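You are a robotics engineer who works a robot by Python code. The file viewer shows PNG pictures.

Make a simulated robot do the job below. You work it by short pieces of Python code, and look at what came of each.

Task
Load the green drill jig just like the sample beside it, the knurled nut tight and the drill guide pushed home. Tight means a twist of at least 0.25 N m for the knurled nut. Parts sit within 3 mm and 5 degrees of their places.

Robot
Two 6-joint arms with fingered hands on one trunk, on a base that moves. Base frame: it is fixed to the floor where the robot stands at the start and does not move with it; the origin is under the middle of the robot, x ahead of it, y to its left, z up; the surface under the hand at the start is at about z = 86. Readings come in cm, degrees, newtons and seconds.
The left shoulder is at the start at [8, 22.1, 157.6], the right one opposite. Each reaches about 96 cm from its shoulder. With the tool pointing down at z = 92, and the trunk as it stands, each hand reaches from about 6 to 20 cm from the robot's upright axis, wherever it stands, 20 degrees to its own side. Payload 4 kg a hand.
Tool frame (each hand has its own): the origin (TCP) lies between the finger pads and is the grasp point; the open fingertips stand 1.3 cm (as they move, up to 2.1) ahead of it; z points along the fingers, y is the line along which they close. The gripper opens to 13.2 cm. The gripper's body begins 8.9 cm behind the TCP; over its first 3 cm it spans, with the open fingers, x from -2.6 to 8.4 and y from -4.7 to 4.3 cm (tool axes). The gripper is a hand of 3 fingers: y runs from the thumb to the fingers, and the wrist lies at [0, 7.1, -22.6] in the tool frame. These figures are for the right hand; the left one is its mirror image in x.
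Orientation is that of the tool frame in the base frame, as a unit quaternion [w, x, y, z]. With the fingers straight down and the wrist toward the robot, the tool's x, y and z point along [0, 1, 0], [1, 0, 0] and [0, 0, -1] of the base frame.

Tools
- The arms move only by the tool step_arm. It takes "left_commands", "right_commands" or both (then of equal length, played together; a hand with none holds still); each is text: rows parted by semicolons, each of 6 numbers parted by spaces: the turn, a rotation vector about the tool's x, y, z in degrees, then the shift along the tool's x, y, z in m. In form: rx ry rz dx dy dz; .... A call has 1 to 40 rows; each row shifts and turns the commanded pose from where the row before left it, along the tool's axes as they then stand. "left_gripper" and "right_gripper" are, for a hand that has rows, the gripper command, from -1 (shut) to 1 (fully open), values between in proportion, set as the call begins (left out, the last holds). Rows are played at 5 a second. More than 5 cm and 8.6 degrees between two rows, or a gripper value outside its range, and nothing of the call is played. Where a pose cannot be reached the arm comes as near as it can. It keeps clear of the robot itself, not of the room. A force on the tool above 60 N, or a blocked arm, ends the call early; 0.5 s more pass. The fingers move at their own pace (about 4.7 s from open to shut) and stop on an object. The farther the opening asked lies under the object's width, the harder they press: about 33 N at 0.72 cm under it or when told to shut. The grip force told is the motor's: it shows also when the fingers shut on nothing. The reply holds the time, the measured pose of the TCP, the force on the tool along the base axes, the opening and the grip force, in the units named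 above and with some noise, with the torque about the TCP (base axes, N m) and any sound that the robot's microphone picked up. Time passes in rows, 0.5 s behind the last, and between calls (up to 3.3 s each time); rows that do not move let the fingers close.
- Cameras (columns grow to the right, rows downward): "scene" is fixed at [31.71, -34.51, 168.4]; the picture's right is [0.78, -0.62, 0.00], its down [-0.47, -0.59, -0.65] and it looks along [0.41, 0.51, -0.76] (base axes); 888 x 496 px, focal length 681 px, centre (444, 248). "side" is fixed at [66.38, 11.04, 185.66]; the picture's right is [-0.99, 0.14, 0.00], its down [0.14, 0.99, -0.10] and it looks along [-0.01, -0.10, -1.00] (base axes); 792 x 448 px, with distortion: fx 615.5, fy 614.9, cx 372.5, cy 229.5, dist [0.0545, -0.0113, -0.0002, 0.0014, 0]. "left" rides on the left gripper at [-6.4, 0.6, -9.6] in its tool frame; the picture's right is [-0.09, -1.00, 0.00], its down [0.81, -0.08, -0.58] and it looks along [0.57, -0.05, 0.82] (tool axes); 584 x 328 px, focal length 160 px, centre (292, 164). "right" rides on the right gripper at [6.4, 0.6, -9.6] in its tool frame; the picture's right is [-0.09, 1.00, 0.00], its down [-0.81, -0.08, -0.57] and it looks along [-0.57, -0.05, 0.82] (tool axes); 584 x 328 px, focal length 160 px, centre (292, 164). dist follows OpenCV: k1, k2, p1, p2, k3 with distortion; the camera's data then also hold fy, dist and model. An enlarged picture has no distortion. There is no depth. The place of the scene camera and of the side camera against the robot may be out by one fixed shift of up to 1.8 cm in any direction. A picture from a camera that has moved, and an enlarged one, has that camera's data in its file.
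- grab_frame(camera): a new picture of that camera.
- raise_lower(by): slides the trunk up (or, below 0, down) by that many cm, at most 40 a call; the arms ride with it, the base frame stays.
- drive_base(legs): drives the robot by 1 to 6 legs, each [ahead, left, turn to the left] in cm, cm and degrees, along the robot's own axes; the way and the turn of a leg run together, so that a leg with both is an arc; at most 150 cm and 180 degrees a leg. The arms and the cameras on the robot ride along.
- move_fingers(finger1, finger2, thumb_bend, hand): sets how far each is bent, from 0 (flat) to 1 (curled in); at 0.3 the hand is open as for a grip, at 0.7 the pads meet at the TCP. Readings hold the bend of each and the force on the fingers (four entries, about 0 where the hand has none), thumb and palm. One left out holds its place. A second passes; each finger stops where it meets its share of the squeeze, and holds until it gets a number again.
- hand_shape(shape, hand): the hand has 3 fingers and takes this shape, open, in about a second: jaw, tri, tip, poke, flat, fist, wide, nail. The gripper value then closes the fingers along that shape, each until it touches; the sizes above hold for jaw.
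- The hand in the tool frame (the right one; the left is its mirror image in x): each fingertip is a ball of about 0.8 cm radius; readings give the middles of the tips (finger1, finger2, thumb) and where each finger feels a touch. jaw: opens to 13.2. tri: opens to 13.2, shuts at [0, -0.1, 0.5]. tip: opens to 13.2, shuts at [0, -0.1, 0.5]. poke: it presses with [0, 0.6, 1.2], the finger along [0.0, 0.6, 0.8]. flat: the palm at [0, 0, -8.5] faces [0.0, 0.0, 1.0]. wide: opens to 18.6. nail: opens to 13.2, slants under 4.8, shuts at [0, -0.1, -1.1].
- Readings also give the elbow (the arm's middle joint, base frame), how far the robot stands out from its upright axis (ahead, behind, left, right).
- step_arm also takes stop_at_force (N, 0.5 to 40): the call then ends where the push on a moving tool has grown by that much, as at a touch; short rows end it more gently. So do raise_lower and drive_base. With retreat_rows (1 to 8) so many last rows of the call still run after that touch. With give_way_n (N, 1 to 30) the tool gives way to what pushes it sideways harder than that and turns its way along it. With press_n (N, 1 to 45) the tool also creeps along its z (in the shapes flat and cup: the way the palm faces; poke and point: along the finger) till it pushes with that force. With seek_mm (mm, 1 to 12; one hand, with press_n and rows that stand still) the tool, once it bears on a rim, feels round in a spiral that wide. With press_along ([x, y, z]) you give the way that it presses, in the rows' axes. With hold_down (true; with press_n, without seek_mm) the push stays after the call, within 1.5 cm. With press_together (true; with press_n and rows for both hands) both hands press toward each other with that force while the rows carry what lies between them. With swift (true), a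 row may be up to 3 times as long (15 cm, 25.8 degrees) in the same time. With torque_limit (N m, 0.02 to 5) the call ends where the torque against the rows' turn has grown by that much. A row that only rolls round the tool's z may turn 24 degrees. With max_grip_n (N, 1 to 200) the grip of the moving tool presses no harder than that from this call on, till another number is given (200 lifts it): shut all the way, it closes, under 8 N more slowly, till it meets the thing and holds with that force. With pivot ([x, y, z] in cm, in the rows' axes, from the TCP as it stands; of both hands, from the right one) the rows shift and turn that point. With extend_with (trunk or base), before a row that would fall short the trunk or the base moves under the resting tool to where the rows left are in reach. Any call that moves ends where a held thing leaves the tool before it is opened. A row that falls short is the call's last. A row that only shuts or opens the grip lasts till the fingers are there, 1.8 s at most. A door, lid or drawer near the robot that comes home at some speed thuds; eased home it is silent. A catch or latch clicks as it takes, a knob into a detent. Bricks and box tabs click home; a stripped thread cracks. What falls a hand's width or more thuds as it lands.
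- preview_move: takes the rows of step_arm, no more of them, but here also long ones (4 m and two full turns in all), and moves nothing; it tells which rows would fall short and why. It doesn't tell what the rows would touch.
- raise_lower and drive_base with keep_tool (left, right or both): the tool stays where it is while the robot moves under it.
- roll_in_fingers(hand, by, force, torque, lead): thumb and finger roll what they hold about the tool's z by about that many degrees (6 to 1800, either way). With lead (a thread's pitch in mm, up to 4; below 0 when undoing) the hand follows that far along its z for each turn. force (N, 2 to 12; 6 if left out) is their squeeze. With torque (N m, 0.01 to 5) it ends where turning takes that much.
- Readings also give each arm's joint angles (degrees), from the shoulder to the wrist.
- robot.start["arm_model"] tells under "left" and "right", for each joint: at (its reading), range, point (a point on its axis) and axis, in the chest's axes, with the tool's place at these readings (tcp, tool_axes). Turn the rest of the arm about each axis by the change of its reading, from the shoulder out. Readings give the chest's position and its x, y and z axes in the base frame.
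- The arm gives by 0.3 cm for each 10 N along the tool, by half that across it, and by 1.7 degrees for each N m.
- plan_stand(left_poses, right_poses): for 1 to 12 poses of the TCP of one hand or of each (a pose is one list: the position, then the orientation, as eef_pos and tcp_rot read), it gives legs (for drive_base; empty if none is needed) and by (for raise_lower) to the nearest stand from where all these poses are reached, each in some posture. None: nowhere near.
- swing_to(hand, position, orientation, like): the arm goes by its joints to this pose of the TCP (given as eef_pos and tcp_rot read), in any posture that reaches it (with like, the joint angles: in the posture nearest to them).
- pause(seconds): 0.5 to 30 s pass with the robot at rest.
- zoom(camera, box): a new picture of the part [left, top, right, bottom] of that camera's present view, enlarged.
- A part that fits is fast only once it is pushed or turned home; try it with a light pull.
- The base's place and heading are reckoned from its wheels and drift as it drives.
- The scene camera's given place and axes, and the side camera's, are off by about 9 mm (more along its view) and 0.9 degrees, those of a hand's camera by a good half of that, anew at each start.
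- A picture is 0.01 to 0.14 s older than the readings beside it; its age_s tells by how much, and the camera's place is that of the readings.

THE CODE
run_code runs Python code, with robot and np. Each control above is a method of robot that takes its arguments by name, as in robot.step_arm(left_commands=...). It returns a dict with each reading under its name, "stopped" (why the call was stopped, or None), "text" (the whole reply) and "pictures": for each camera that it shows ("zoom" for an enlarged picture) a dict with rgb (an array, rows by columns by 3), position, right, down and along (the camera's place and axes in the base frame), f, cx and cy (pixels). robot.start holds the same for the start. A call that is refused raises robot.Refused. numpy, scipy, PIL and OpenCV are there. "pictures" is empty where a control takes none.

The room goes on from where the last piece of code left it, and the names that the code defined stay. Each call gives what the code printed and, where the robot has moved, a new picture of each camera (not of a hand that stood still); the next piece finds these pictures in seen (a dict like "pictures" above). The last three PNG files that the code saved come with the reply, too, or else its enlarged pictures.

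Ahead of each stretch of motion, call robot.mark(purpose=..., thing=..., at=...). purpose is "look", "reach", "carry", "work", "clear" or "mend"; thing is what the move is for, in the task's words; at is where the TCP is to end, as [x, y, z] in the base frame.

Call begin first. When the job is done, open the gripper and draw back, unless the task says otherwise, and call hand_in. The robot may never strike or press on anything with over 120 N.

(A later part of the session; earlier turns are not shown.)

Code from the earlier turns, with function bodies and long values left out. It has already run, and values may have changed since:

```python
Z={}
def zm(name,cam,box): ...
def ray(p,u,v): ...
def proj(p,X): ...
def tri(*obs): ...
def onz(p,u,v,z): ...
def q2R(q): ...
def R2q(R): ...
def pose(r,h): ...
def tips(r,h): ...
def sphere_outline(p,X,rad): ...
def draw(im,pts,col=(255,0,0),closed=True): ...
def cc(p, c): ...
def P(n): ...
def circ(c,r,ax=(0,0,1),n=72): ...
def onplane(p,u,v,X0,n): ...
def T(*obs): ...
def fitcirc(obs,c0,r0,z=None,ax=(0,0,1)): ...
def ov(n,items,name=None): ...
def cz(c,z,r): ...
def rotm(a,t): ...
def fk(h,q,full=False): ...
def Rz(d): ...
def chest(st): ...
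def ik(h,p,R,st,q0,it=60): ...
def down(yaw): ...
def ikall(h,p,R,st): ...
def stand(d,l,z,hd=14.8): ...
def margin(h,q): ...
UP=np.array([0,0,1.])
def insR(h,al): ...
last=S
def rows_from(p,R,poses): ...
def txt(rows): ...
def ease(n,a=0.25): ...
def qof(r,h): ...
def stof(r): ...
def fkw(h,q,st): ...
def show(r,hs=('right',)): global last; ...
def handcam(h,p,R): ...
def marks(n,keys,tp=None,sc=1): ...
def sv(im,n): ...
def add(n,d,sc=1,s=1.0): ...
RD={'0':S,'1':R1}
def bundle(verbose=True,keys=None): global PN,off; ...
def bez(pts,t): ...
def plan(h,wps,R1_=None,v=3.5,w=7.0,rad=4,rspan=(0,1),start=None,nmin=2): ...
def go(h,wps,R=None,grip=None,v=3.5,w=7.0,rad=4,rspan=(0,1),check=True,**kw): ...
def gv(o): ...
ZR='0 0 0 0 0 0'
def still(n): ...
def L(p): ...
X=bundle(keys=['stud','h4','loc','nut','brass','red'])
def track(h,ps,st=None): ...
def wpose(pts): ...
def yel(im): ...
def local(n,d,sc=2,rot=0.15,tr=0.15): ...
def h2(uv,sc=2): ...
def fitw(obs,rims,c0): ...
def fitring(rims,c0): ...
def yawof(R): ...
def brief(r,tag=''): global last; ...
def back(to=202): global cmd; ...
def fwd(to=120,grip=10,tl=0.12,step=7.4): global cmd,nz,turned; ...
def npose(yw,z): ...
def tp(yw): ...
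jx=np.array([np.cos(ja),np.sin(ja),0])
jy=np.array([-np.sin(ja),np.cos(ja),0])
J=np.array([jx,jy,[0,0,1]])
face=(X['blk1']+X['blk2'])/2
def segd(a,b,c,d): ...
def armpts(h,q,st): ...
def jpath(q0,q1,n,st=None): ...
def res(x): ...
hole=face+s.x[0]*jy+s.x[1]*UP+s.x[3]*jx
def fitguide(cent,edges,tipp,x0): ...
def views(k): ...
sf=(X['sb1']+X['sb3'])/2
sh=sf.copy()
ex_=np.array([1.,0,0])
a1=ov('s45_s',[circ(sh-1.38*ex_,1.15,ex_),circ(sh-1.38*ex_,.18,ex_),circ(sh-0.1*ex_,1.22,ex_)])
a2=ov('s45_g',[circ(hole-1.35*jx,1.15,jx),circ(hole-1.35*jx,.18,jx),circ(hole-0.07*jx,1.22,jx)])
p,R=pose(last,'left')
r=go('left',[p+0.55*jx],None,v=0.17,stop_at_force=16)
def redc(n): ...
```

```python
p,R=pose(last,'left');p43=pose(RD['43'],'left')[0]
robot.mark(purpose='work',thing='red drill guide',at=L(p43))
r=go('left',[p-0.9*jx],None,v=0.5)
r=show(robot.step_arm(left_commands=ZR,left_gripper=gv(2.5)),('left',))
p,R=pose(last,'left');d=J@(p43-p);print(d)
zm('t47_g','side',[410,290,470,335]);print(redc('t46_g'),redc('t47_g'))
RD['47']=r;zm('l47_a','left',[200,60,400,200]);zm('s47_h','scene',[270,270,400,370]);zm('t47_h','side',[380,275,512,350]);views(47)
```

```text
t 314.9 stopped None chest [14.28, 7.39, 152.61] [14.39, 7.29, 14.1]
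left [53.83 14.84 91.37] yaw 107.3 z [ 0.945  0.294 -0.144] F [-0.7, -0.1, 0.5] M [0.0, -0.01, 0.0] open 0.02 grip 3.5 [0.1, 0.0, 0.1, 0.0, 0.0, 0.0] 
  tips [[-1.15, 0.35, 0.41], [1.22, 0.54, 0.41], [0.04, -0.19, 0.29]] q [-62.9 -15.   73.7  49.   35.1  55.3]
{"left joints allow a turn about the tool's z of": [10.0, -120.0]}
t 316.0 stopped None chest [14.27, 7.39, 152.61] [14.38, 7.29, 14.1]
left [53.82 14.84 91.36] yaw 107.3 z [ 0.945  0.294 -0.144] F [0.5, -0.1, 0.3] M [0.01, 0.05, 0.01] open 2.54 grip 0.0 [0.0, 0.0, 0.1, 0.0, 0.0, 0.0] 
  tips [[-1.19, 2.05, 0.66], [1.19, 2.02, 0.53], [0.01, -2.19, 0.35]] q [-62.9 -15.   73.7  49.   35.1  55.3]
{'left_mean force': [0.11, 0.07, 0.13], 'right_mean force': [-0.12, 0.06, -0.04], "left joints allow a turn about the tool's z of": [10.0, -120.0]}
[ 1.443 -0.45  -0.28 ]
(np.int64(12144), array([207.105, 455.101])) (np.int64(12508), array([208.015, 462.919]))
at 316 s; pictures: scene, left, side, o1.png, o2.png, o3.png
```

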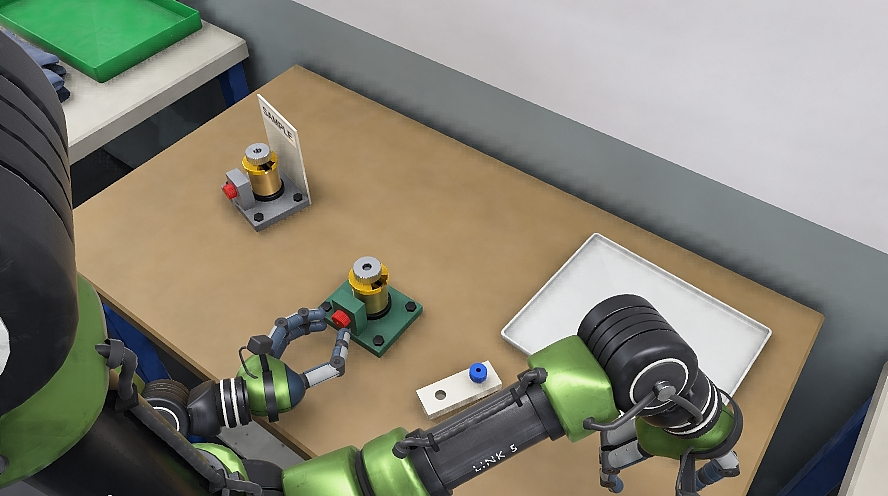

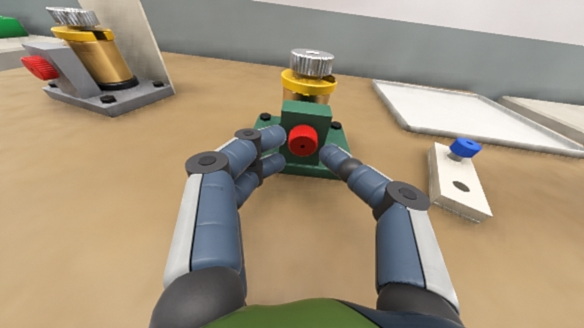

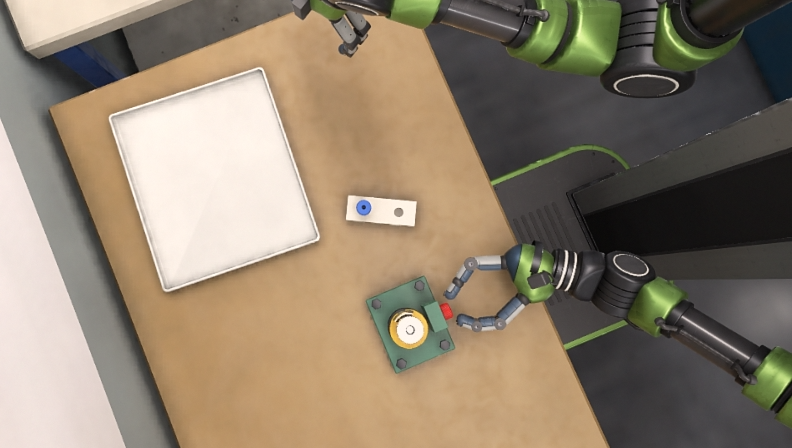

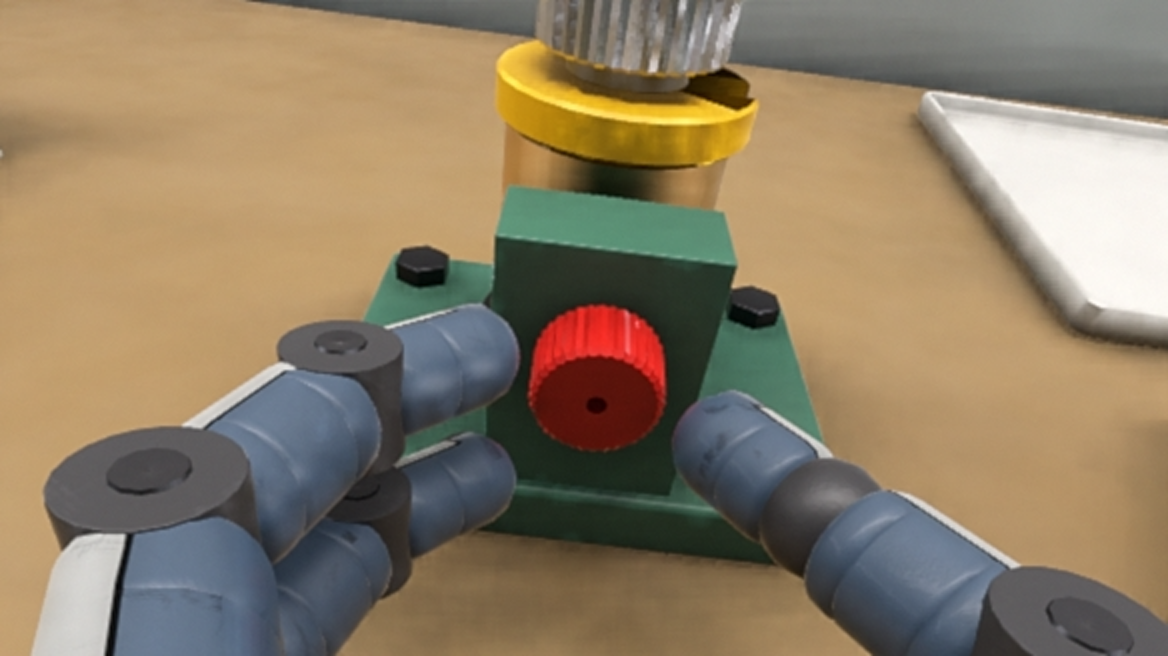

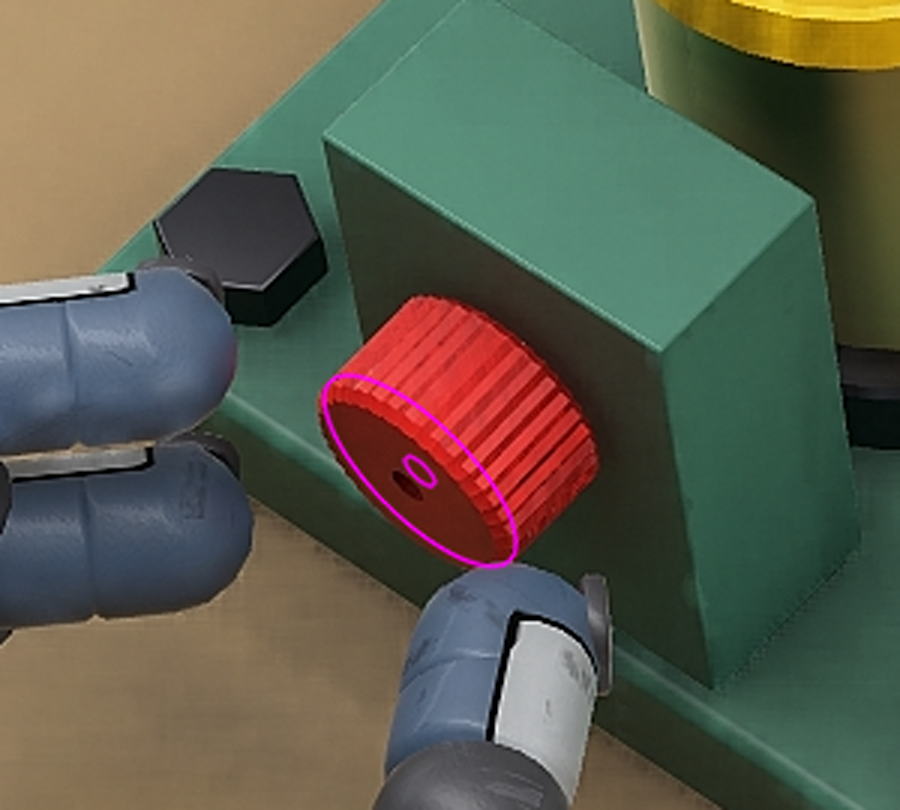

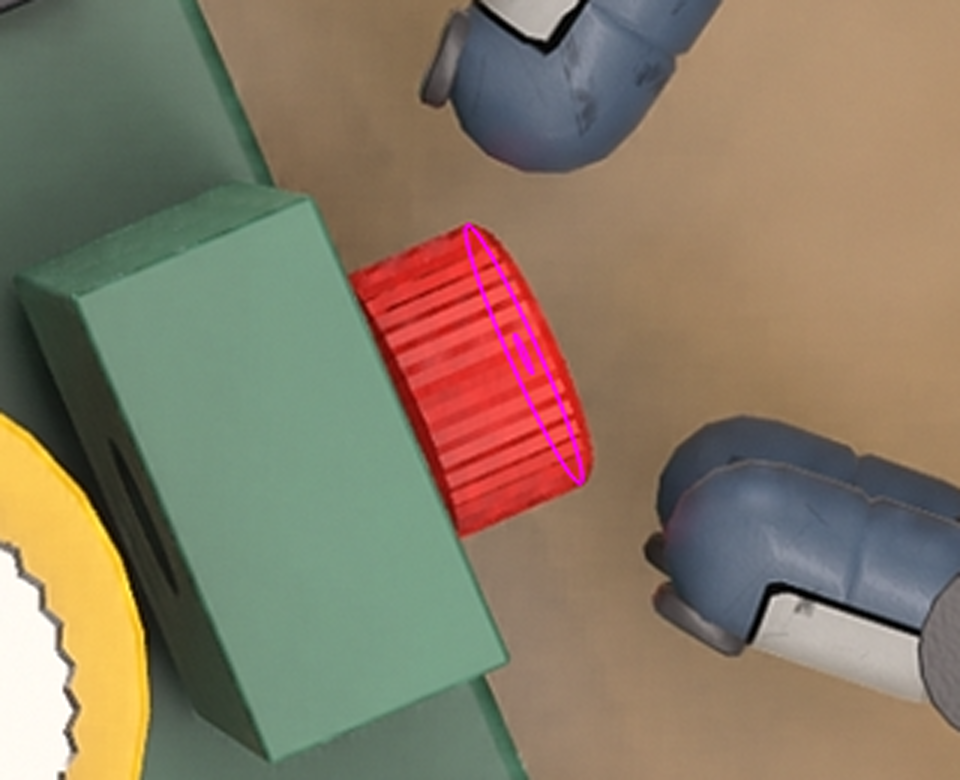

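```python
r=show(robot.pause(seconds=2),('left',))
zm('t48_g','side',[410,290,470,335]);print(redc('t46_g'),redc('t47_g'),redc('t48_g'))
zm('s48_g','scene',[322,290,382,335]);zm('s48_s','scene',[208,165,268,210]);zm('l48_s','left',[5,20,125,100])
```

```text
t 318.0 stopped None chest [14.28, 7.39, 152.61] [14.38, 7.29, 14.1]
left [53.82 14.84 91.36] yaw 107.3 z [ 0.945  0.294 -0.144] F [-1.0, 0.3, -0.1] M [-0.05, 0.01, 0.0] open 2.58 grip 0.1 [0.0, 0.0, 0.1, 0.0, 0.0, 0.0] 
  tips [[-1.14, 2.03, 0.45], [1.19, 2.02, 0.53], [0.01, -2.19, 0.35]] q [-62.9 -15.   73.7  49.   35.1  55.3]
{'left_mean force': [0.07, 0.15, -0.12], 'right_mean force': [-0.08, -0.02, 0.01]}
(np.int64(12144), array([207.105, 455.101])) (np.int64(12508), array([208.015, 462.919])) (np.int64(12530), array([208.209, 462.998]))
at 318 s; pictures: scene, side, s48_g.png, s48_s.png, l48_s.png
```

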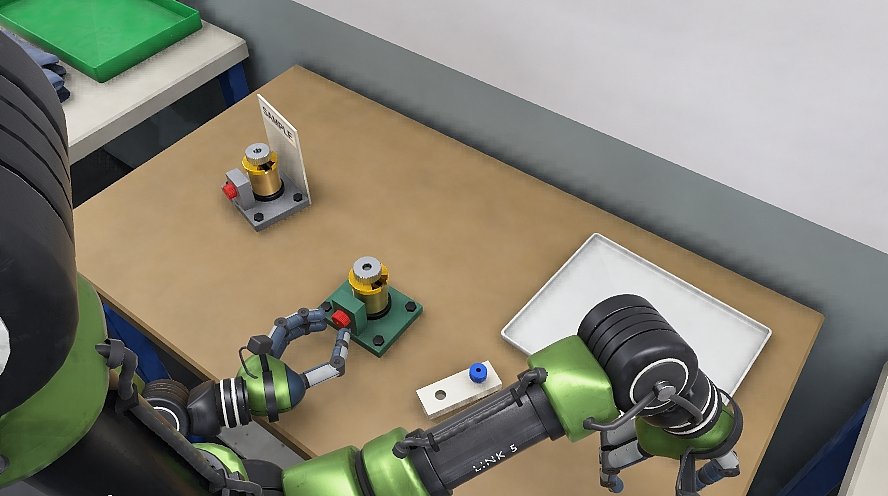

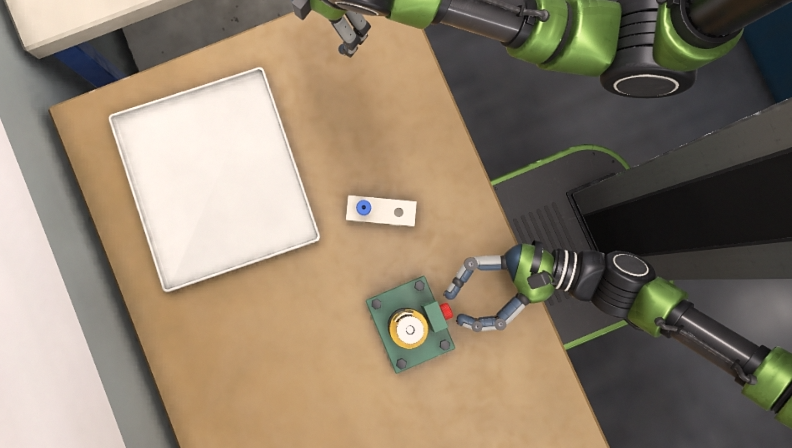

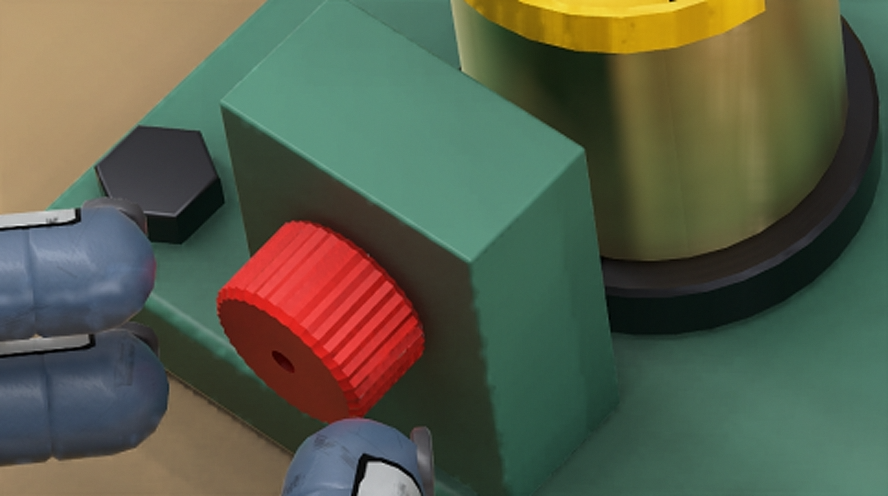

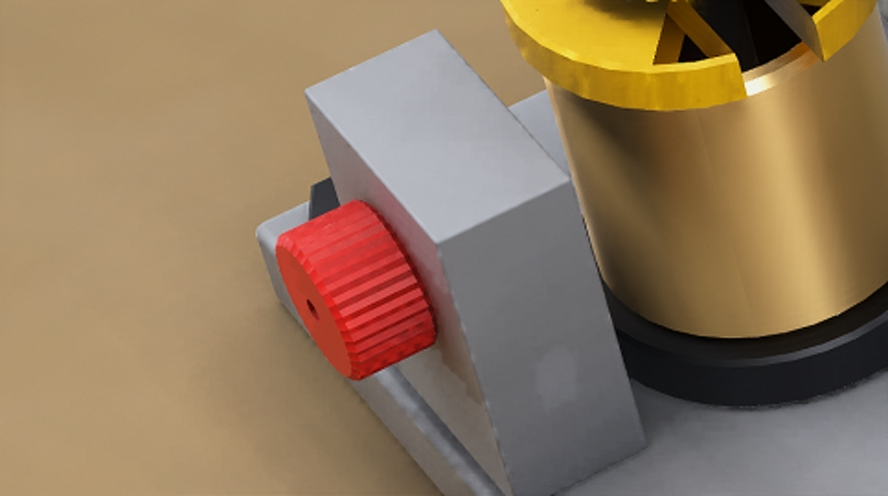

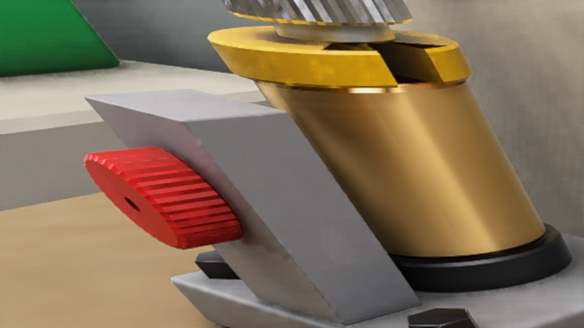

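```python
pl=local('l47_a',dict(blk1=(495,237),blk2=(736,265),blk3=(724,213),blk4=(508,187),A=(422,260),D=(755,301)),tr=0.2,rot=0.3)
g=tri((pl,*h2((596,405))),(P('s48_g'),283.5,361));print('mine',J@(g[0]-hole),g[1],J@(g[0]-face))
b1=tri((pl,*h2((495,237))),(P('s48_g'),220,103))[0];b2=tri((pl,*h2((736,265))),(P('s48_g'),472,262))[0];print(' vs corners',J@(g[0]-(b1+b2)/2))
pls=local('l48_s',dict(sb1=(186,121),sb2=(287,113),sb3=(84,97)),sc=1,tr=0.2,rot=0.3)
g2=tri((pls,133,204),(P('s48_s'),314,309));c1=tri((pls,186,121),(P('s48_s'),441,244))[0];c3=tri((pls,84,97),(P('s48_s'),304,92))[0];print('sample',g2[0]-(c1+c3)/2,g2[1])
# head height from the free view
zz=P('t44_h')
for uv in [(383,283),(522,208),(500,523),(640,455)]: print(J@(onz(zz,240+uv[0]/3,90+uv[1]/3,91.1)-hole))
```

```text
l47_a [-0.178  0.05  -0.018  0.022  0.135 -0.055] 0.75
mine [-1.496  0.009 -0.066] [0.011 0.011] [-1.523  0.005 -2.143]
 vs corners [-1.5    0.003 -2.149]
l48_s [-0.081  0.098 -0.051  0.022  0.097 -0.096] 0.82
sample [-1.431  0.084 -2.08 ] [0.002 0.002]
[-0.498 -0.998 -0.055]
[-1.845 -1.117 -0.055]
[-0.606  1.25  -0.055]
[-1.935  1.189 -0.055]
at 318 s; pictures: none, as the robot has not moved
```

```python
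p,R=pose(last,'left');lat=-0.38*jy-0.28*UP
r=go('left',[p+lat+0.25*jx,p+lat+1.35*jx],None,v=0.35,rad=0.1,stop_at_force=3)
zm('t49_g','side',[410,290,470,335])
r=show(robot.step_arm(left_commands=still(4),left_gripper=-1,max_grip_n=6),('left',))
zm('t50_g','side',[410,290,470,335]);zm('l50_a','left',[200,60,400,200])
```

```text
t 319.6 stopped None chest [14.29, 7.39, 152.61] [14.38, 7.29, 14.1]
left [55.27 14.7  90.98] yaw 107.3 z [ 0.945  0.294 -0.144] F [0.3, 0.5, 0.5] M [-0.02, 0.02, 0.0] open 2.58 grip 0.1 [0.1, 0.1, 0.0, 0.0, 0.1, 0.0] 
  tips [[-1.14, 2.03, 0.45], [1.19, 2.02, 0.53], [0.01, -2.19, 0.35]] q [-60.3 -13.3  71.8  45.1  33.7  58.3]
{"left joints allow a turn about the tool's z of": [10.0, -120.0]}
t 321.1 stopped None chest [14.28, 7.4, 152.61] [14.38, 7.29, 14.1]
left [55.26 14.74 91.01] yaw 107.3 z [ 0.945  0.294 -0.144] F [0.3, 0.6, -0.1] M [-0.03, 0.01, 0.01] open 1.56 grip 6.2 [3.3, 3.6, 0.0, 0.0, 5.2, 0.0] 
  tips [[-1.25, 1.63, 0.44], [1.19, 1.47, 0.52], [0.06, -1.61, 0.4]] q [-60.3 -13.4  71.9  45.2  33.6  58.2]
{'left_mean force': [-0.39, 0.58, 0.11], 'left_touch': [[-0.79, 1.17, 0.63], [0.72, 1.16, 0.49], [-0.01, -0.91, 0.29]], 'right_mean force': [-0.14, 0.13, -0.03], "left joints allow a turn about the tool's z of": [10.0, -120.0]}
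at 321 s; pictures: scene, left, side, t49_g.png, t50_g.png, l50_a.png
```

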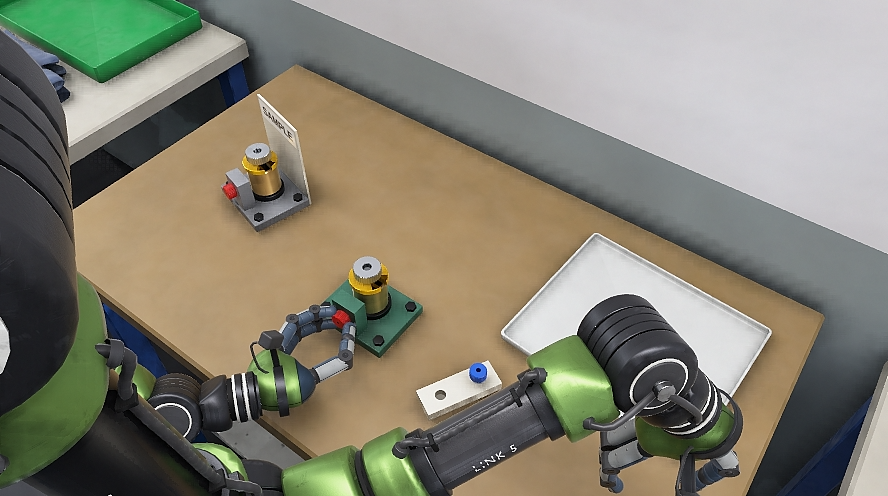

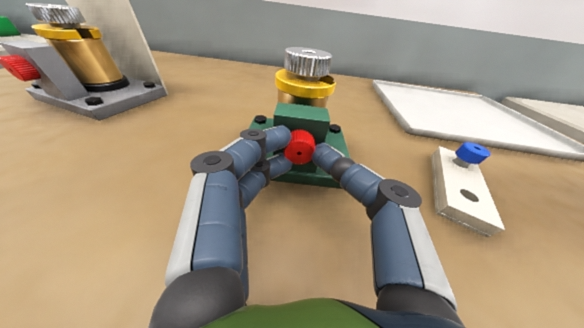

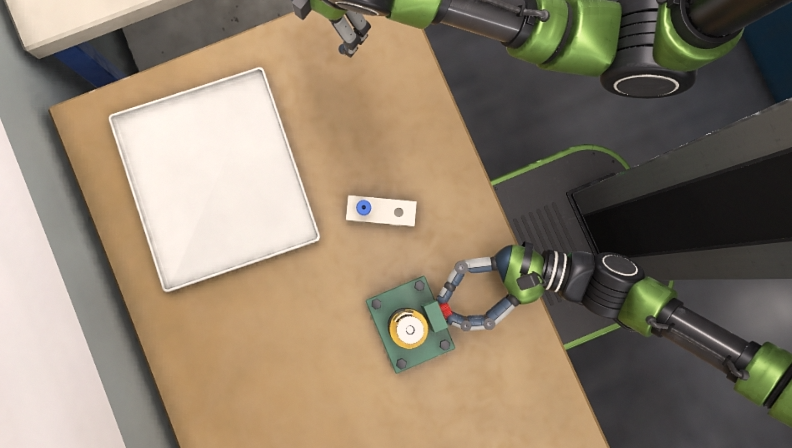

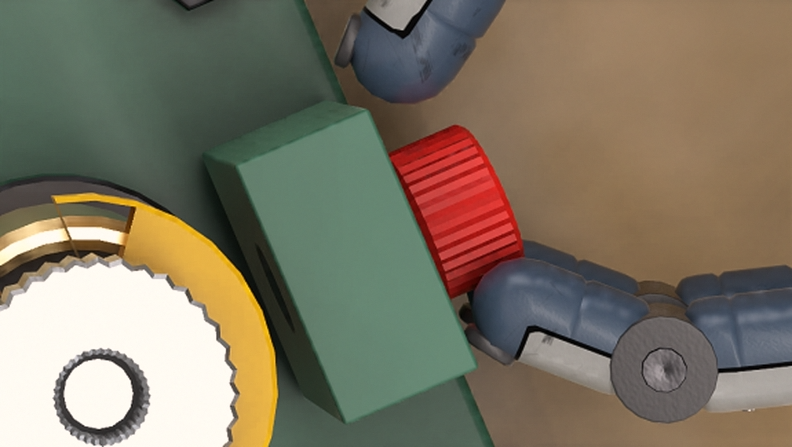

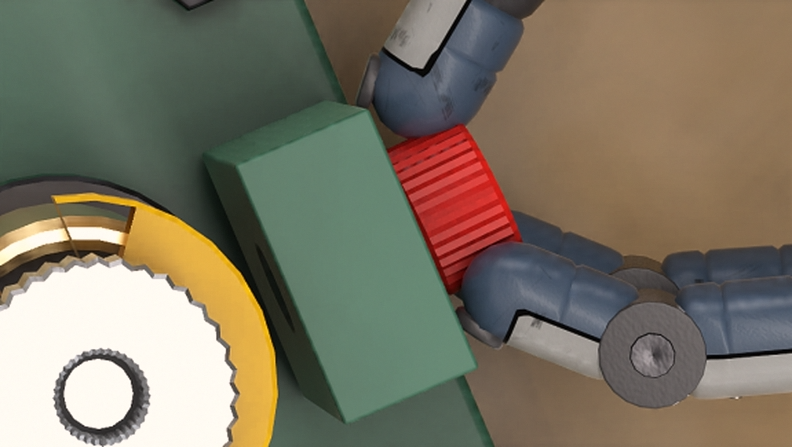

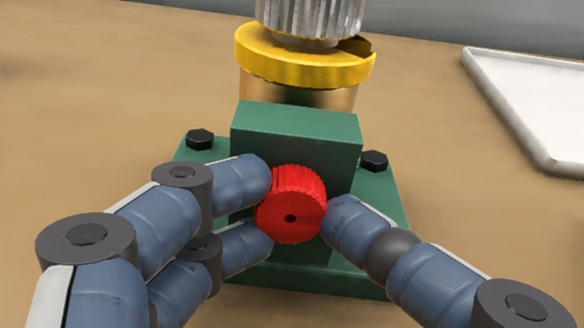

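```python
p,R=pose(last,'left')
ps_=[(p-d*jx,R) for d in (0.07,0.14,0.21,0.28,0.28,0.28,0.28)]
r=show(robot.step_arm(left_commands=txt(rows_from(p,R,ps_)),stop_at_force=2.0),('left',));print(J@(pose(r,'left')[0]-p))
zm('t51_g','side',[410,290,470,335]);zm('s51_g','scene',[322,290,382,335]);print(redc('t50_g'),redc('t51_g'))
```

```text
t 322.7 stopped None chest [14.29, 7.41, 152.61] [14.38, 7.29, 14.1]
left [55.04 14.65 91.02] yaw 107.3 z [ 0.945  0.293 -0.145] F [0.3, 1.9, -0.6] M [0.02, 0.01, 0.05] open 1.55 grip 6.2 [3.4, 3.6, 0.0, 0.0, 5.3, 0.0] 
  tips [[-1.25, 1.63, 0.44], [1.18, 1.39, 0.48], [0.06, -1.61, 0.4]] q [-60.8 -13.6  72.   46.   34.   57.6]
{'left_mean force': [0.1, 1.18, 0.02], 'left_touch': [[-0.79, 1.23, 0.54], [0.6, 1.11, 0.46], [-0.06, -0.92, 0.4]], 'right_mean force': [-0.07, -0.24, 0.02], "left joints allow a turn about the tool's z of": [10.0, -120.0]}
[-0.236 -0.031  0.01 ]
(np.int64(9245), array([194.11 , 455.632])) (np.int64(9648), array([187.867, 467.88 ]))
at 323 s; pictures: scene, side, t51_g.png, s51_g.png
```

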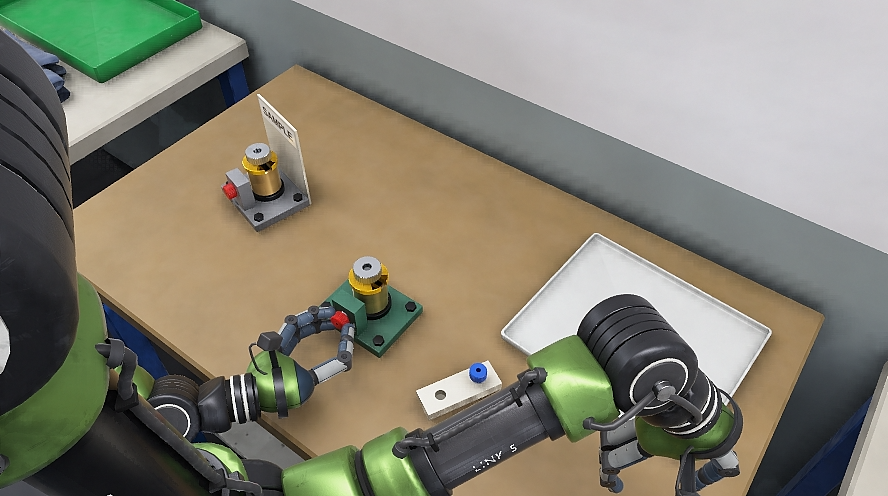

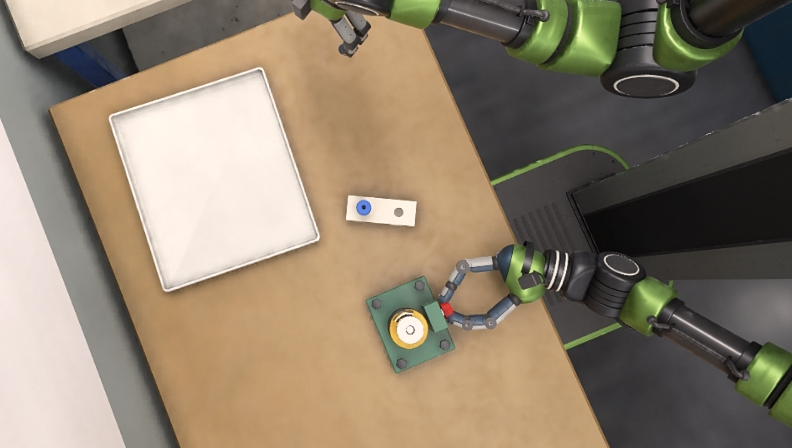

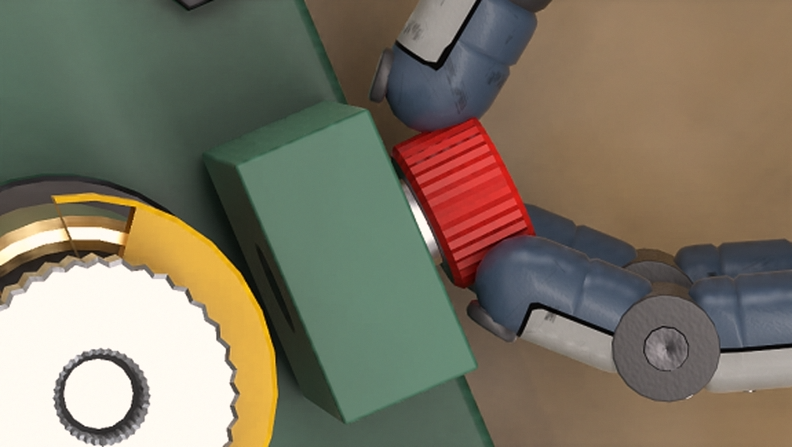

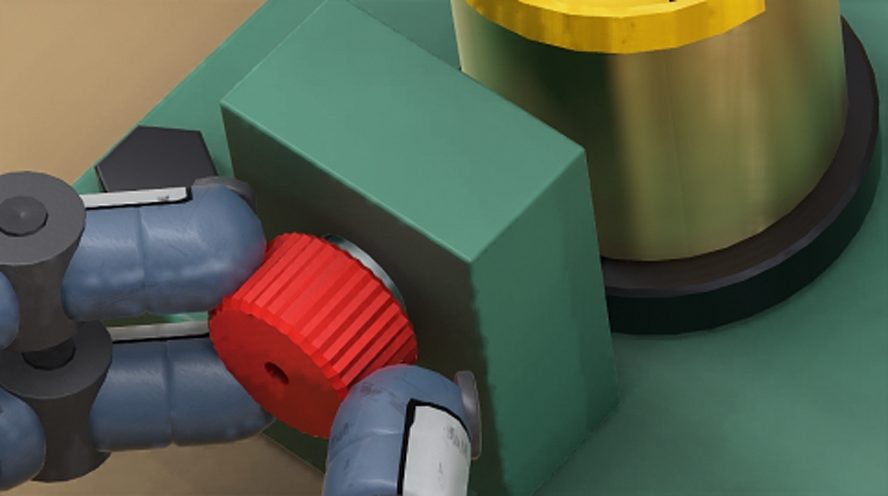

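```python
p,R=pose(last,'left');zm('l51_a','left',[240,110,360,190])
robot.mark(purpose='work',thing='red drill guide',at=L(p-2.2*jx))
r=go('left',[p-1.45*jx+0.02*jy],None,v=0.5)
zm('t52_g','side',[410,285,480,335]);zm('s52_g','scene',[310,290,382,345]);zm('l52_a','left',[240,110,360,190]);print(redc('l51_a'),redc('l52_a'))
```

```text
t 324.0 stopped None chest [14.29, 7.4, 152.61] [14.38, 7.29, 14.1]
left [53.7 14.4 91. ] yaw 107.3 z [ 0.945  0.294 -0.144] F [0.7, -0.8, 0.2] M [0.0, 0.07, 0.06] open 1.55 grip 6.1 [3.2, 3.5, 0.0, 0.1, 5.6, 0.1] 
  tips [[-1.25, 1.63, 0.44], [1.18, 1.39, 0.48], [0.06, -1.61, 0.4]] q [-64.1 -14.4  72.6  50.1  36.2  54.8]
{'left_touch': [[-0.83, 1.29, 0.55], [0.65, 1.09, 0.52], [0.02, -0.87, 0.35]], "left joints allow a turn about the tool's z of": [10.0, -120.0]}
(np.int64(7269), array([128.34 , 296.396])) (np.int64(5315), array([118.663, 303.583]))
at 324 s; pictures: scene, left, side, t52_g.png, s52_g.png, l52_a.png
```

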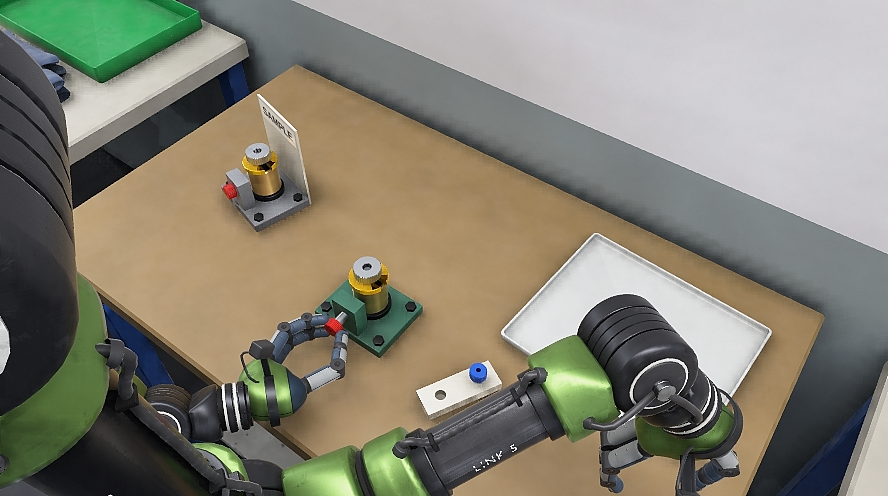

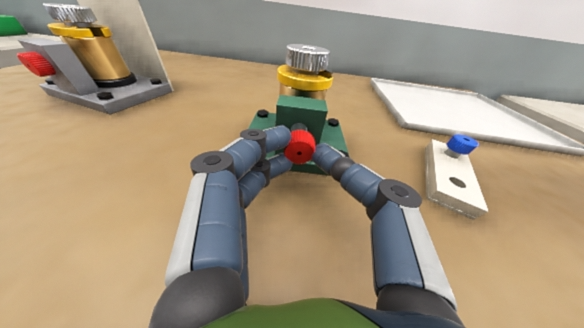

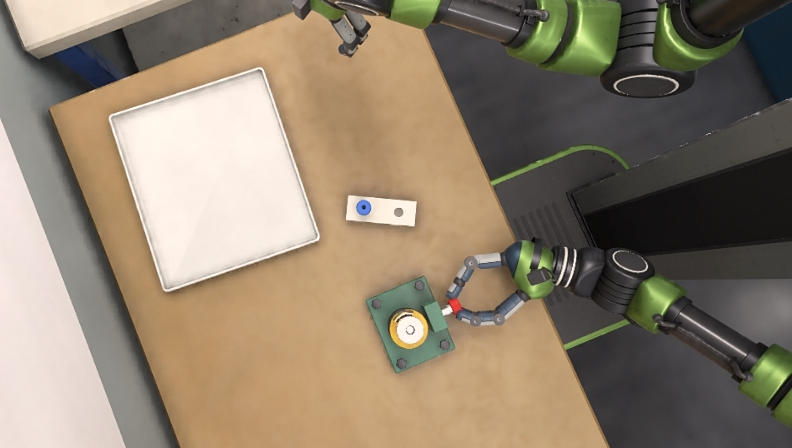

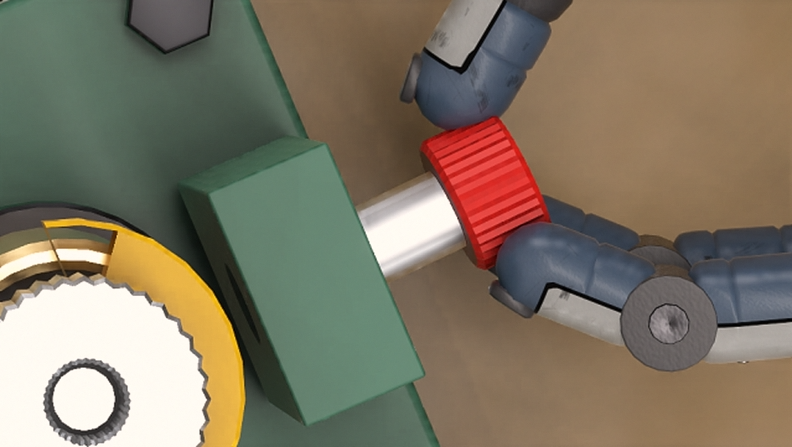

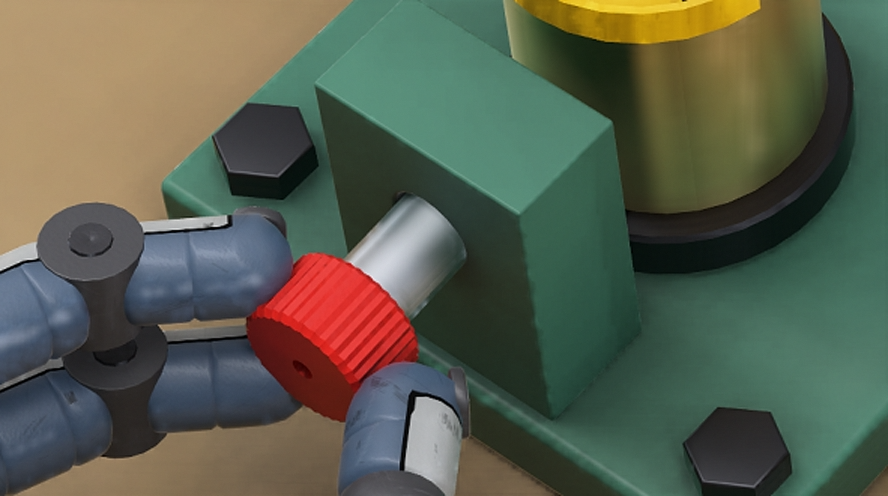

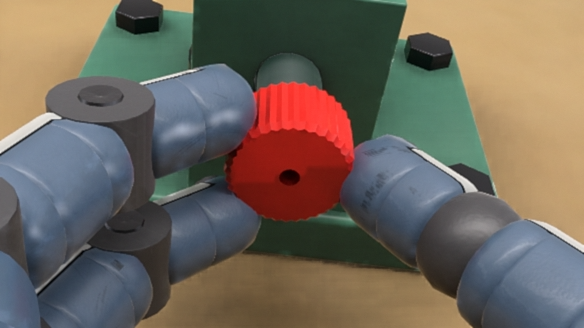

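```python
p,R=pose(last,'left')
r=go('left',[p-0.7*jx],None,v=0.4)
zm('t53_g','side',[410,285,480,335]);zm('s53_g','scene',[310,290,382,345]);zm('l53_a','left',[240,110,360,190])
it2=[circ(hole-3.8*jx,.18,jx),circ(hole-0.4*jx,0.666,jx)];ov('t53_g',it2,'o1.png');ov('s53_g',it2,'o2.png');
```

```text
t 325.0 stopped None chest [14.28, 7.39, 152.61] [14.38, 7.29, 14.1]
left [52.98 14.15 91.02] yaw 107.3 z [ 0.945  0.293 -0.145] F [-0.4, 0.4, 0.7] M [0.0, -0.01, 0.02] open 1.58 grip 6.3 [3.3, 3.5, 0.0, 0.0, 5.9, 0.0] 
  tips [[-1.25, 1.63, 0.44], [1.18, 1.39, 0.48], [0.06, -1.61, 0.4]] q [-65.9 -15.   73.1  52.2  37.3  53.3]
{'left_touch': [[-0.79, 1.22, 0.48], [0.54, 1.13, 0.51], [-0.01, -0.94, 0.35]], "left joints allow a turn about the tool's z of": [20.0, -120.0]}
at 325 s; pictures: scene, left, side, l53_a.png, o1.png, o2.png
```

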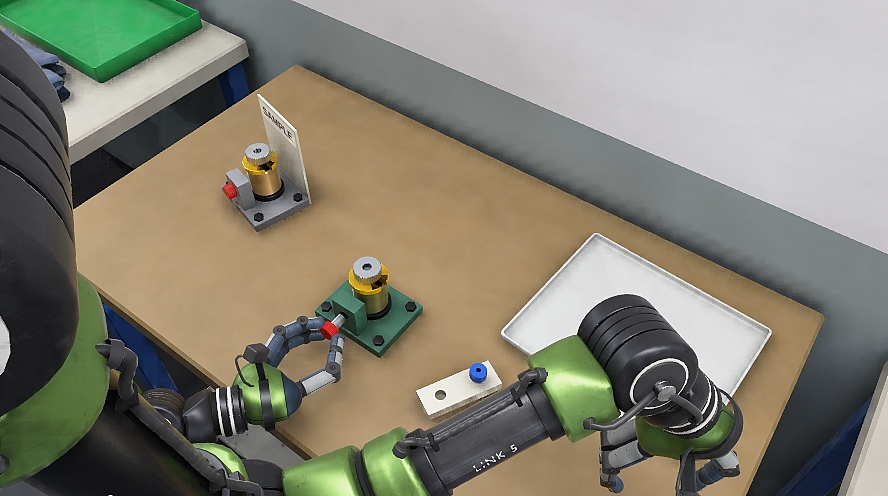

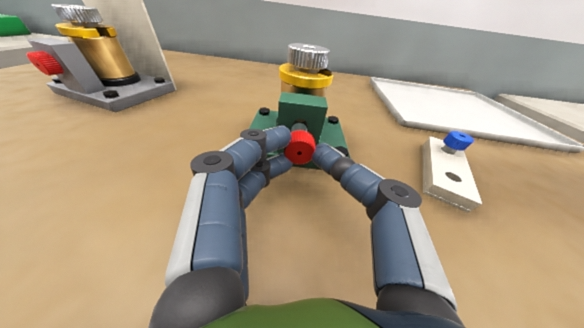

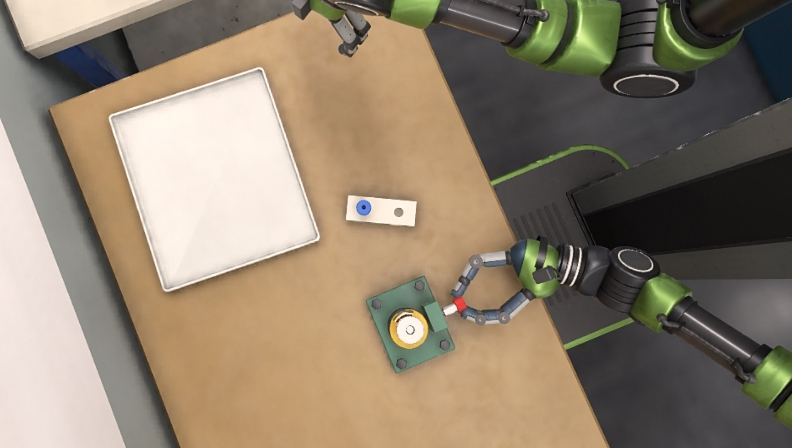

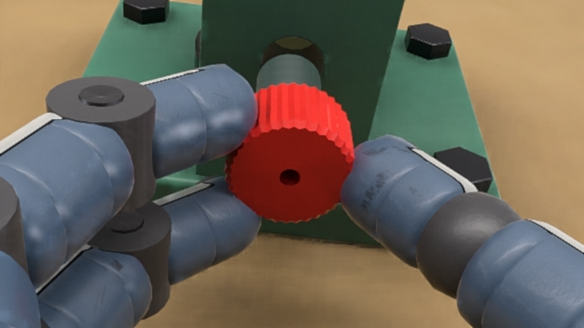

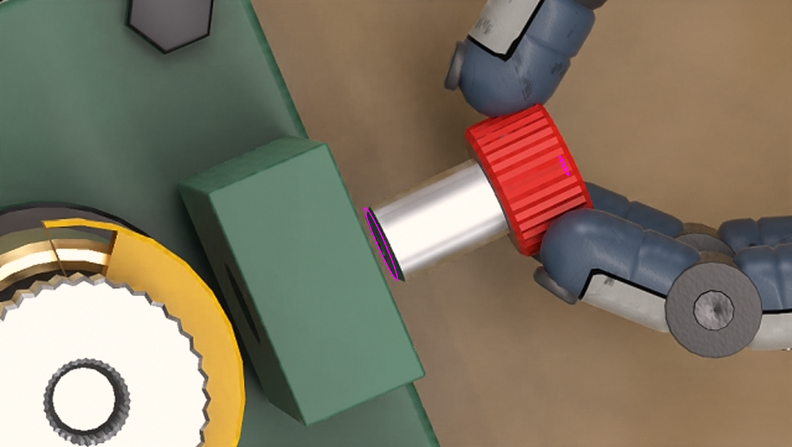

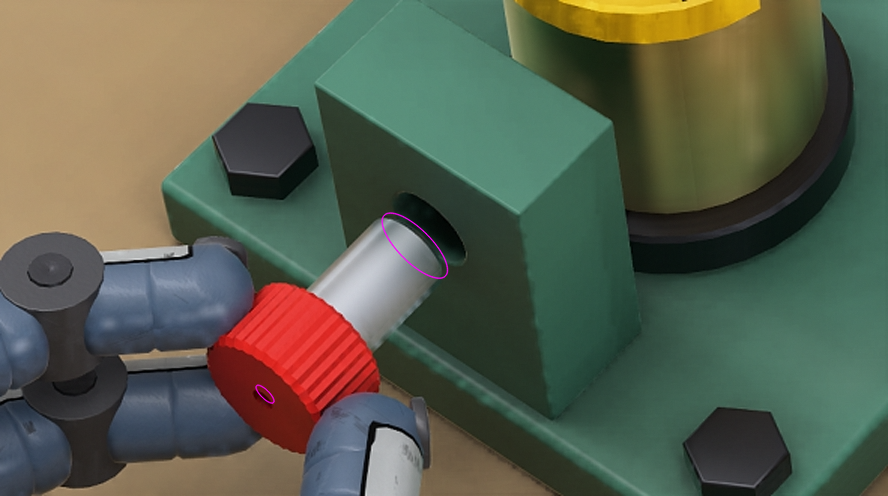

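```python
p,R=pose(last,'left')
robot.mark(purpose='work',thing='red drill guide',at=L(p+2.5*jx))
r=go('left',[p+0.3*jx+0.04*jy+0.02*UP,p+2.95*jx+0.06*jy+0.02*UP],None,v=0.35,rad=0.1,stop_at_force=9);print(J@(pose(r,'left')[0]-p));print(r['text'][-250:])
zm('t54_g','side',[410,290,470,335]);zm('s54_g','scene',[322,290,382,335]);print(redc('t50_g'),redc('t54_g'))
```

```text
t 328.0 stopped stopped in row 11 (left hand): the force on the tool changed by as much as was asked; the commanded pose now lies on the row's line, as far along as the tool got chest [14.28, 7.39, 152.61] [14.39, 7.29, 14.1]
left [55.26 14.85 91.03] yaw 107.2 z [ 0.946  0.291 -0.143] F [-1.6, -0.7, 0.5] M [-0.01, -0.03, -0.05] open 1.62 grip 5.8 [4.4, 3.5, 0.1, 0.1, 7.9, 0.0] 
  tips [[-1.25, 1.63, 0.44], [1.18, 1.39, 0.48], [0.06, -1.61, 0.4]] q [-60.  -13.4  71.7  44.5  33.5  58.8]
{'left_touch': [[-0.86, 1.21, 0.58], [0.56, 1.03, 0.49], [-0.12, -1.04, 0.65]], "left joints allow a turn about the tool's z of": [10.0, -120.0], 'stopped in row 11 (left hand)': "the force on the tool changed by as much as was asked; the commanded pose now lies on the row's line, as far along as the tool got"}
[2.383 0.101 0.01 ]
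est axes: [[0.9698, 0.2441, -0.0011], [-0.2441, 0.9698, 0.0006], [0.0012, -0.0004, 1.0]]
stopped in row 11 (left hand): the force on the tool changed by as much as was asked; the commanded pose now lies on the row's line, as far along as the tool got
(np.int64(9245), array([194.11 , 455.632])) (np.int64(9042), array([196.12 , 454.329]))
at 328 s; pictures: scene, left, side, t54_g.png, s54_g.png
```

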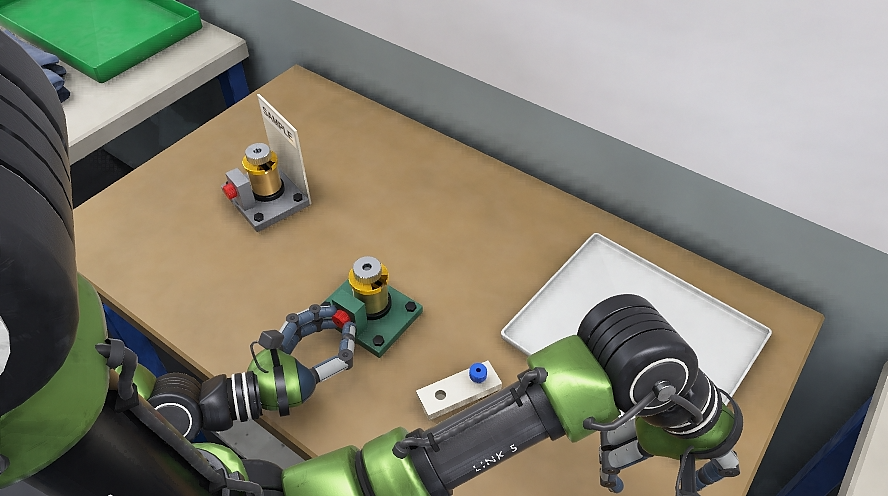

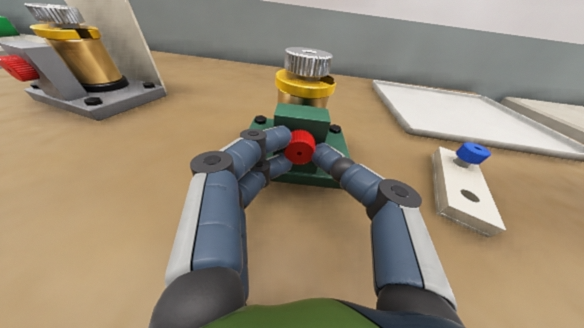

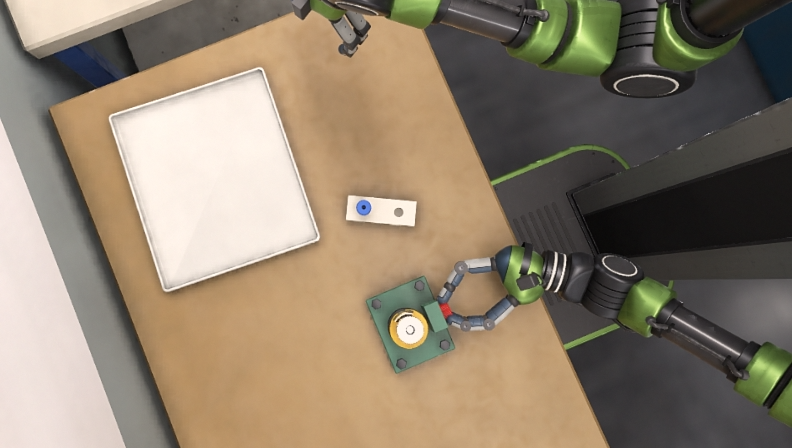

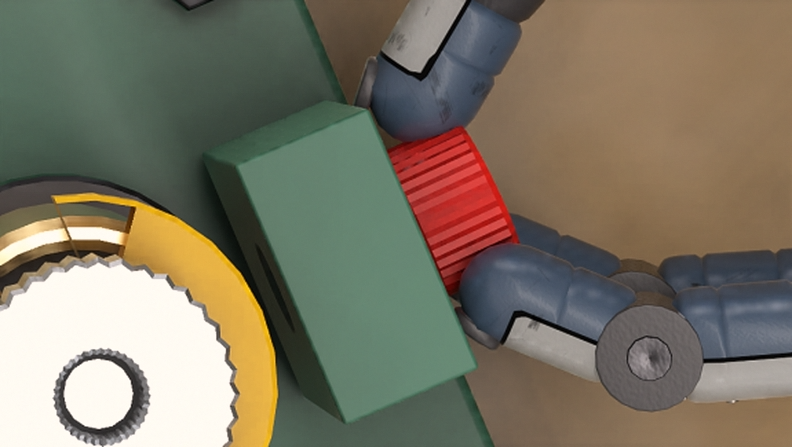

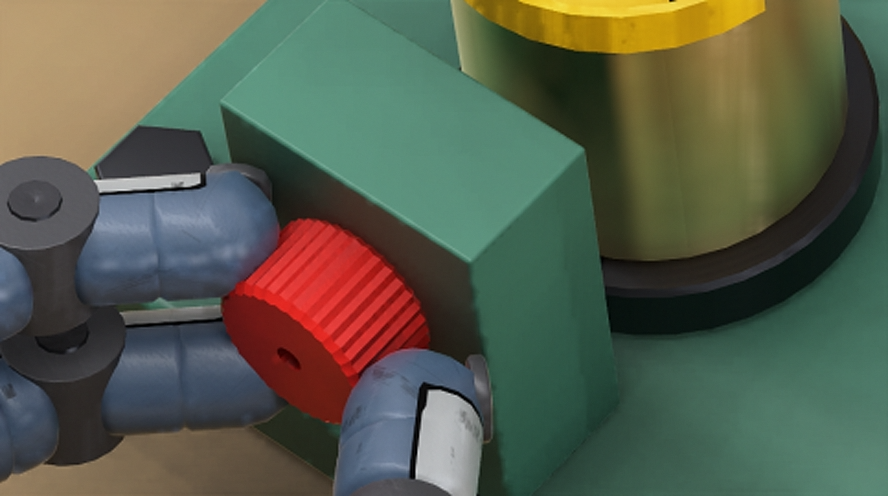

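```python
p,R=pose(last,'left')
ps_=[(p-d*jx,R) for d in (0.07,0.14,0.2,0.2,0.2)]
r=show(robot.step_arm(left_commands=txt(rows_from(p,R,ps_)),stop_at_force=3.5),('left',))
zm('t55_g','side',[410,290,470,335]);a_,b_=redc('t54_g'),redc('t55_g');print(a_,b_)
if np.linalg.norm(a_[1]-b_[1])>3:
    p,R=pose(last,'left')
    r=go('left',[p+0.4*jx],None,v=0.1,stop_at_force=6)
zm('t56_g','side',[410,290,470,335]);zm('s56_g','scene',[322,290,382,335]);print(redc('t56_g'))
```

```text
t 329.7 stopped None chest [14.29, 7.4, 152.61] [14.38, 7.29, 14.1]
left [55.21 14.8  91.08] yaw 107.4 z [ 0.945  0.295 -0.142] F [-0.4, 0.5, -0.5] M [0.01, 0.03, 0.03] open 1.61 grip 6.6 [3.8, 3.6, 0.1, 0.0, 5.4, 0.0] 
  tips [[-1.25, 1.63, 0.44], [1.18, 1.39, 0.48], [0.06, -1.61, 0.4]] q [-60.3 -13.4  72.   45.3  33.6  58.1]
{'left_mean force': [-0.05, 0.73, -0.11], 'left_touch': [[-0.77, 1.19, 0.49], [0.62, 1.13, 0.55], [-0.02, -0.95, 0.43]], 'right_mean force': [-0.27, -0.11, 0.07], "left joints allow a turn about the tool's z of": [10.0, -120.0]}
(np.int64(9042), array([196.12 , 454.329])) (np.int64(9062), array([194.41 , 455.698]))
(np.int64(9062), array([194.379, 455.693]))
at 330 s; pictures: scene, side, t55_g.png, t56_g.png, s56_g.png
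```

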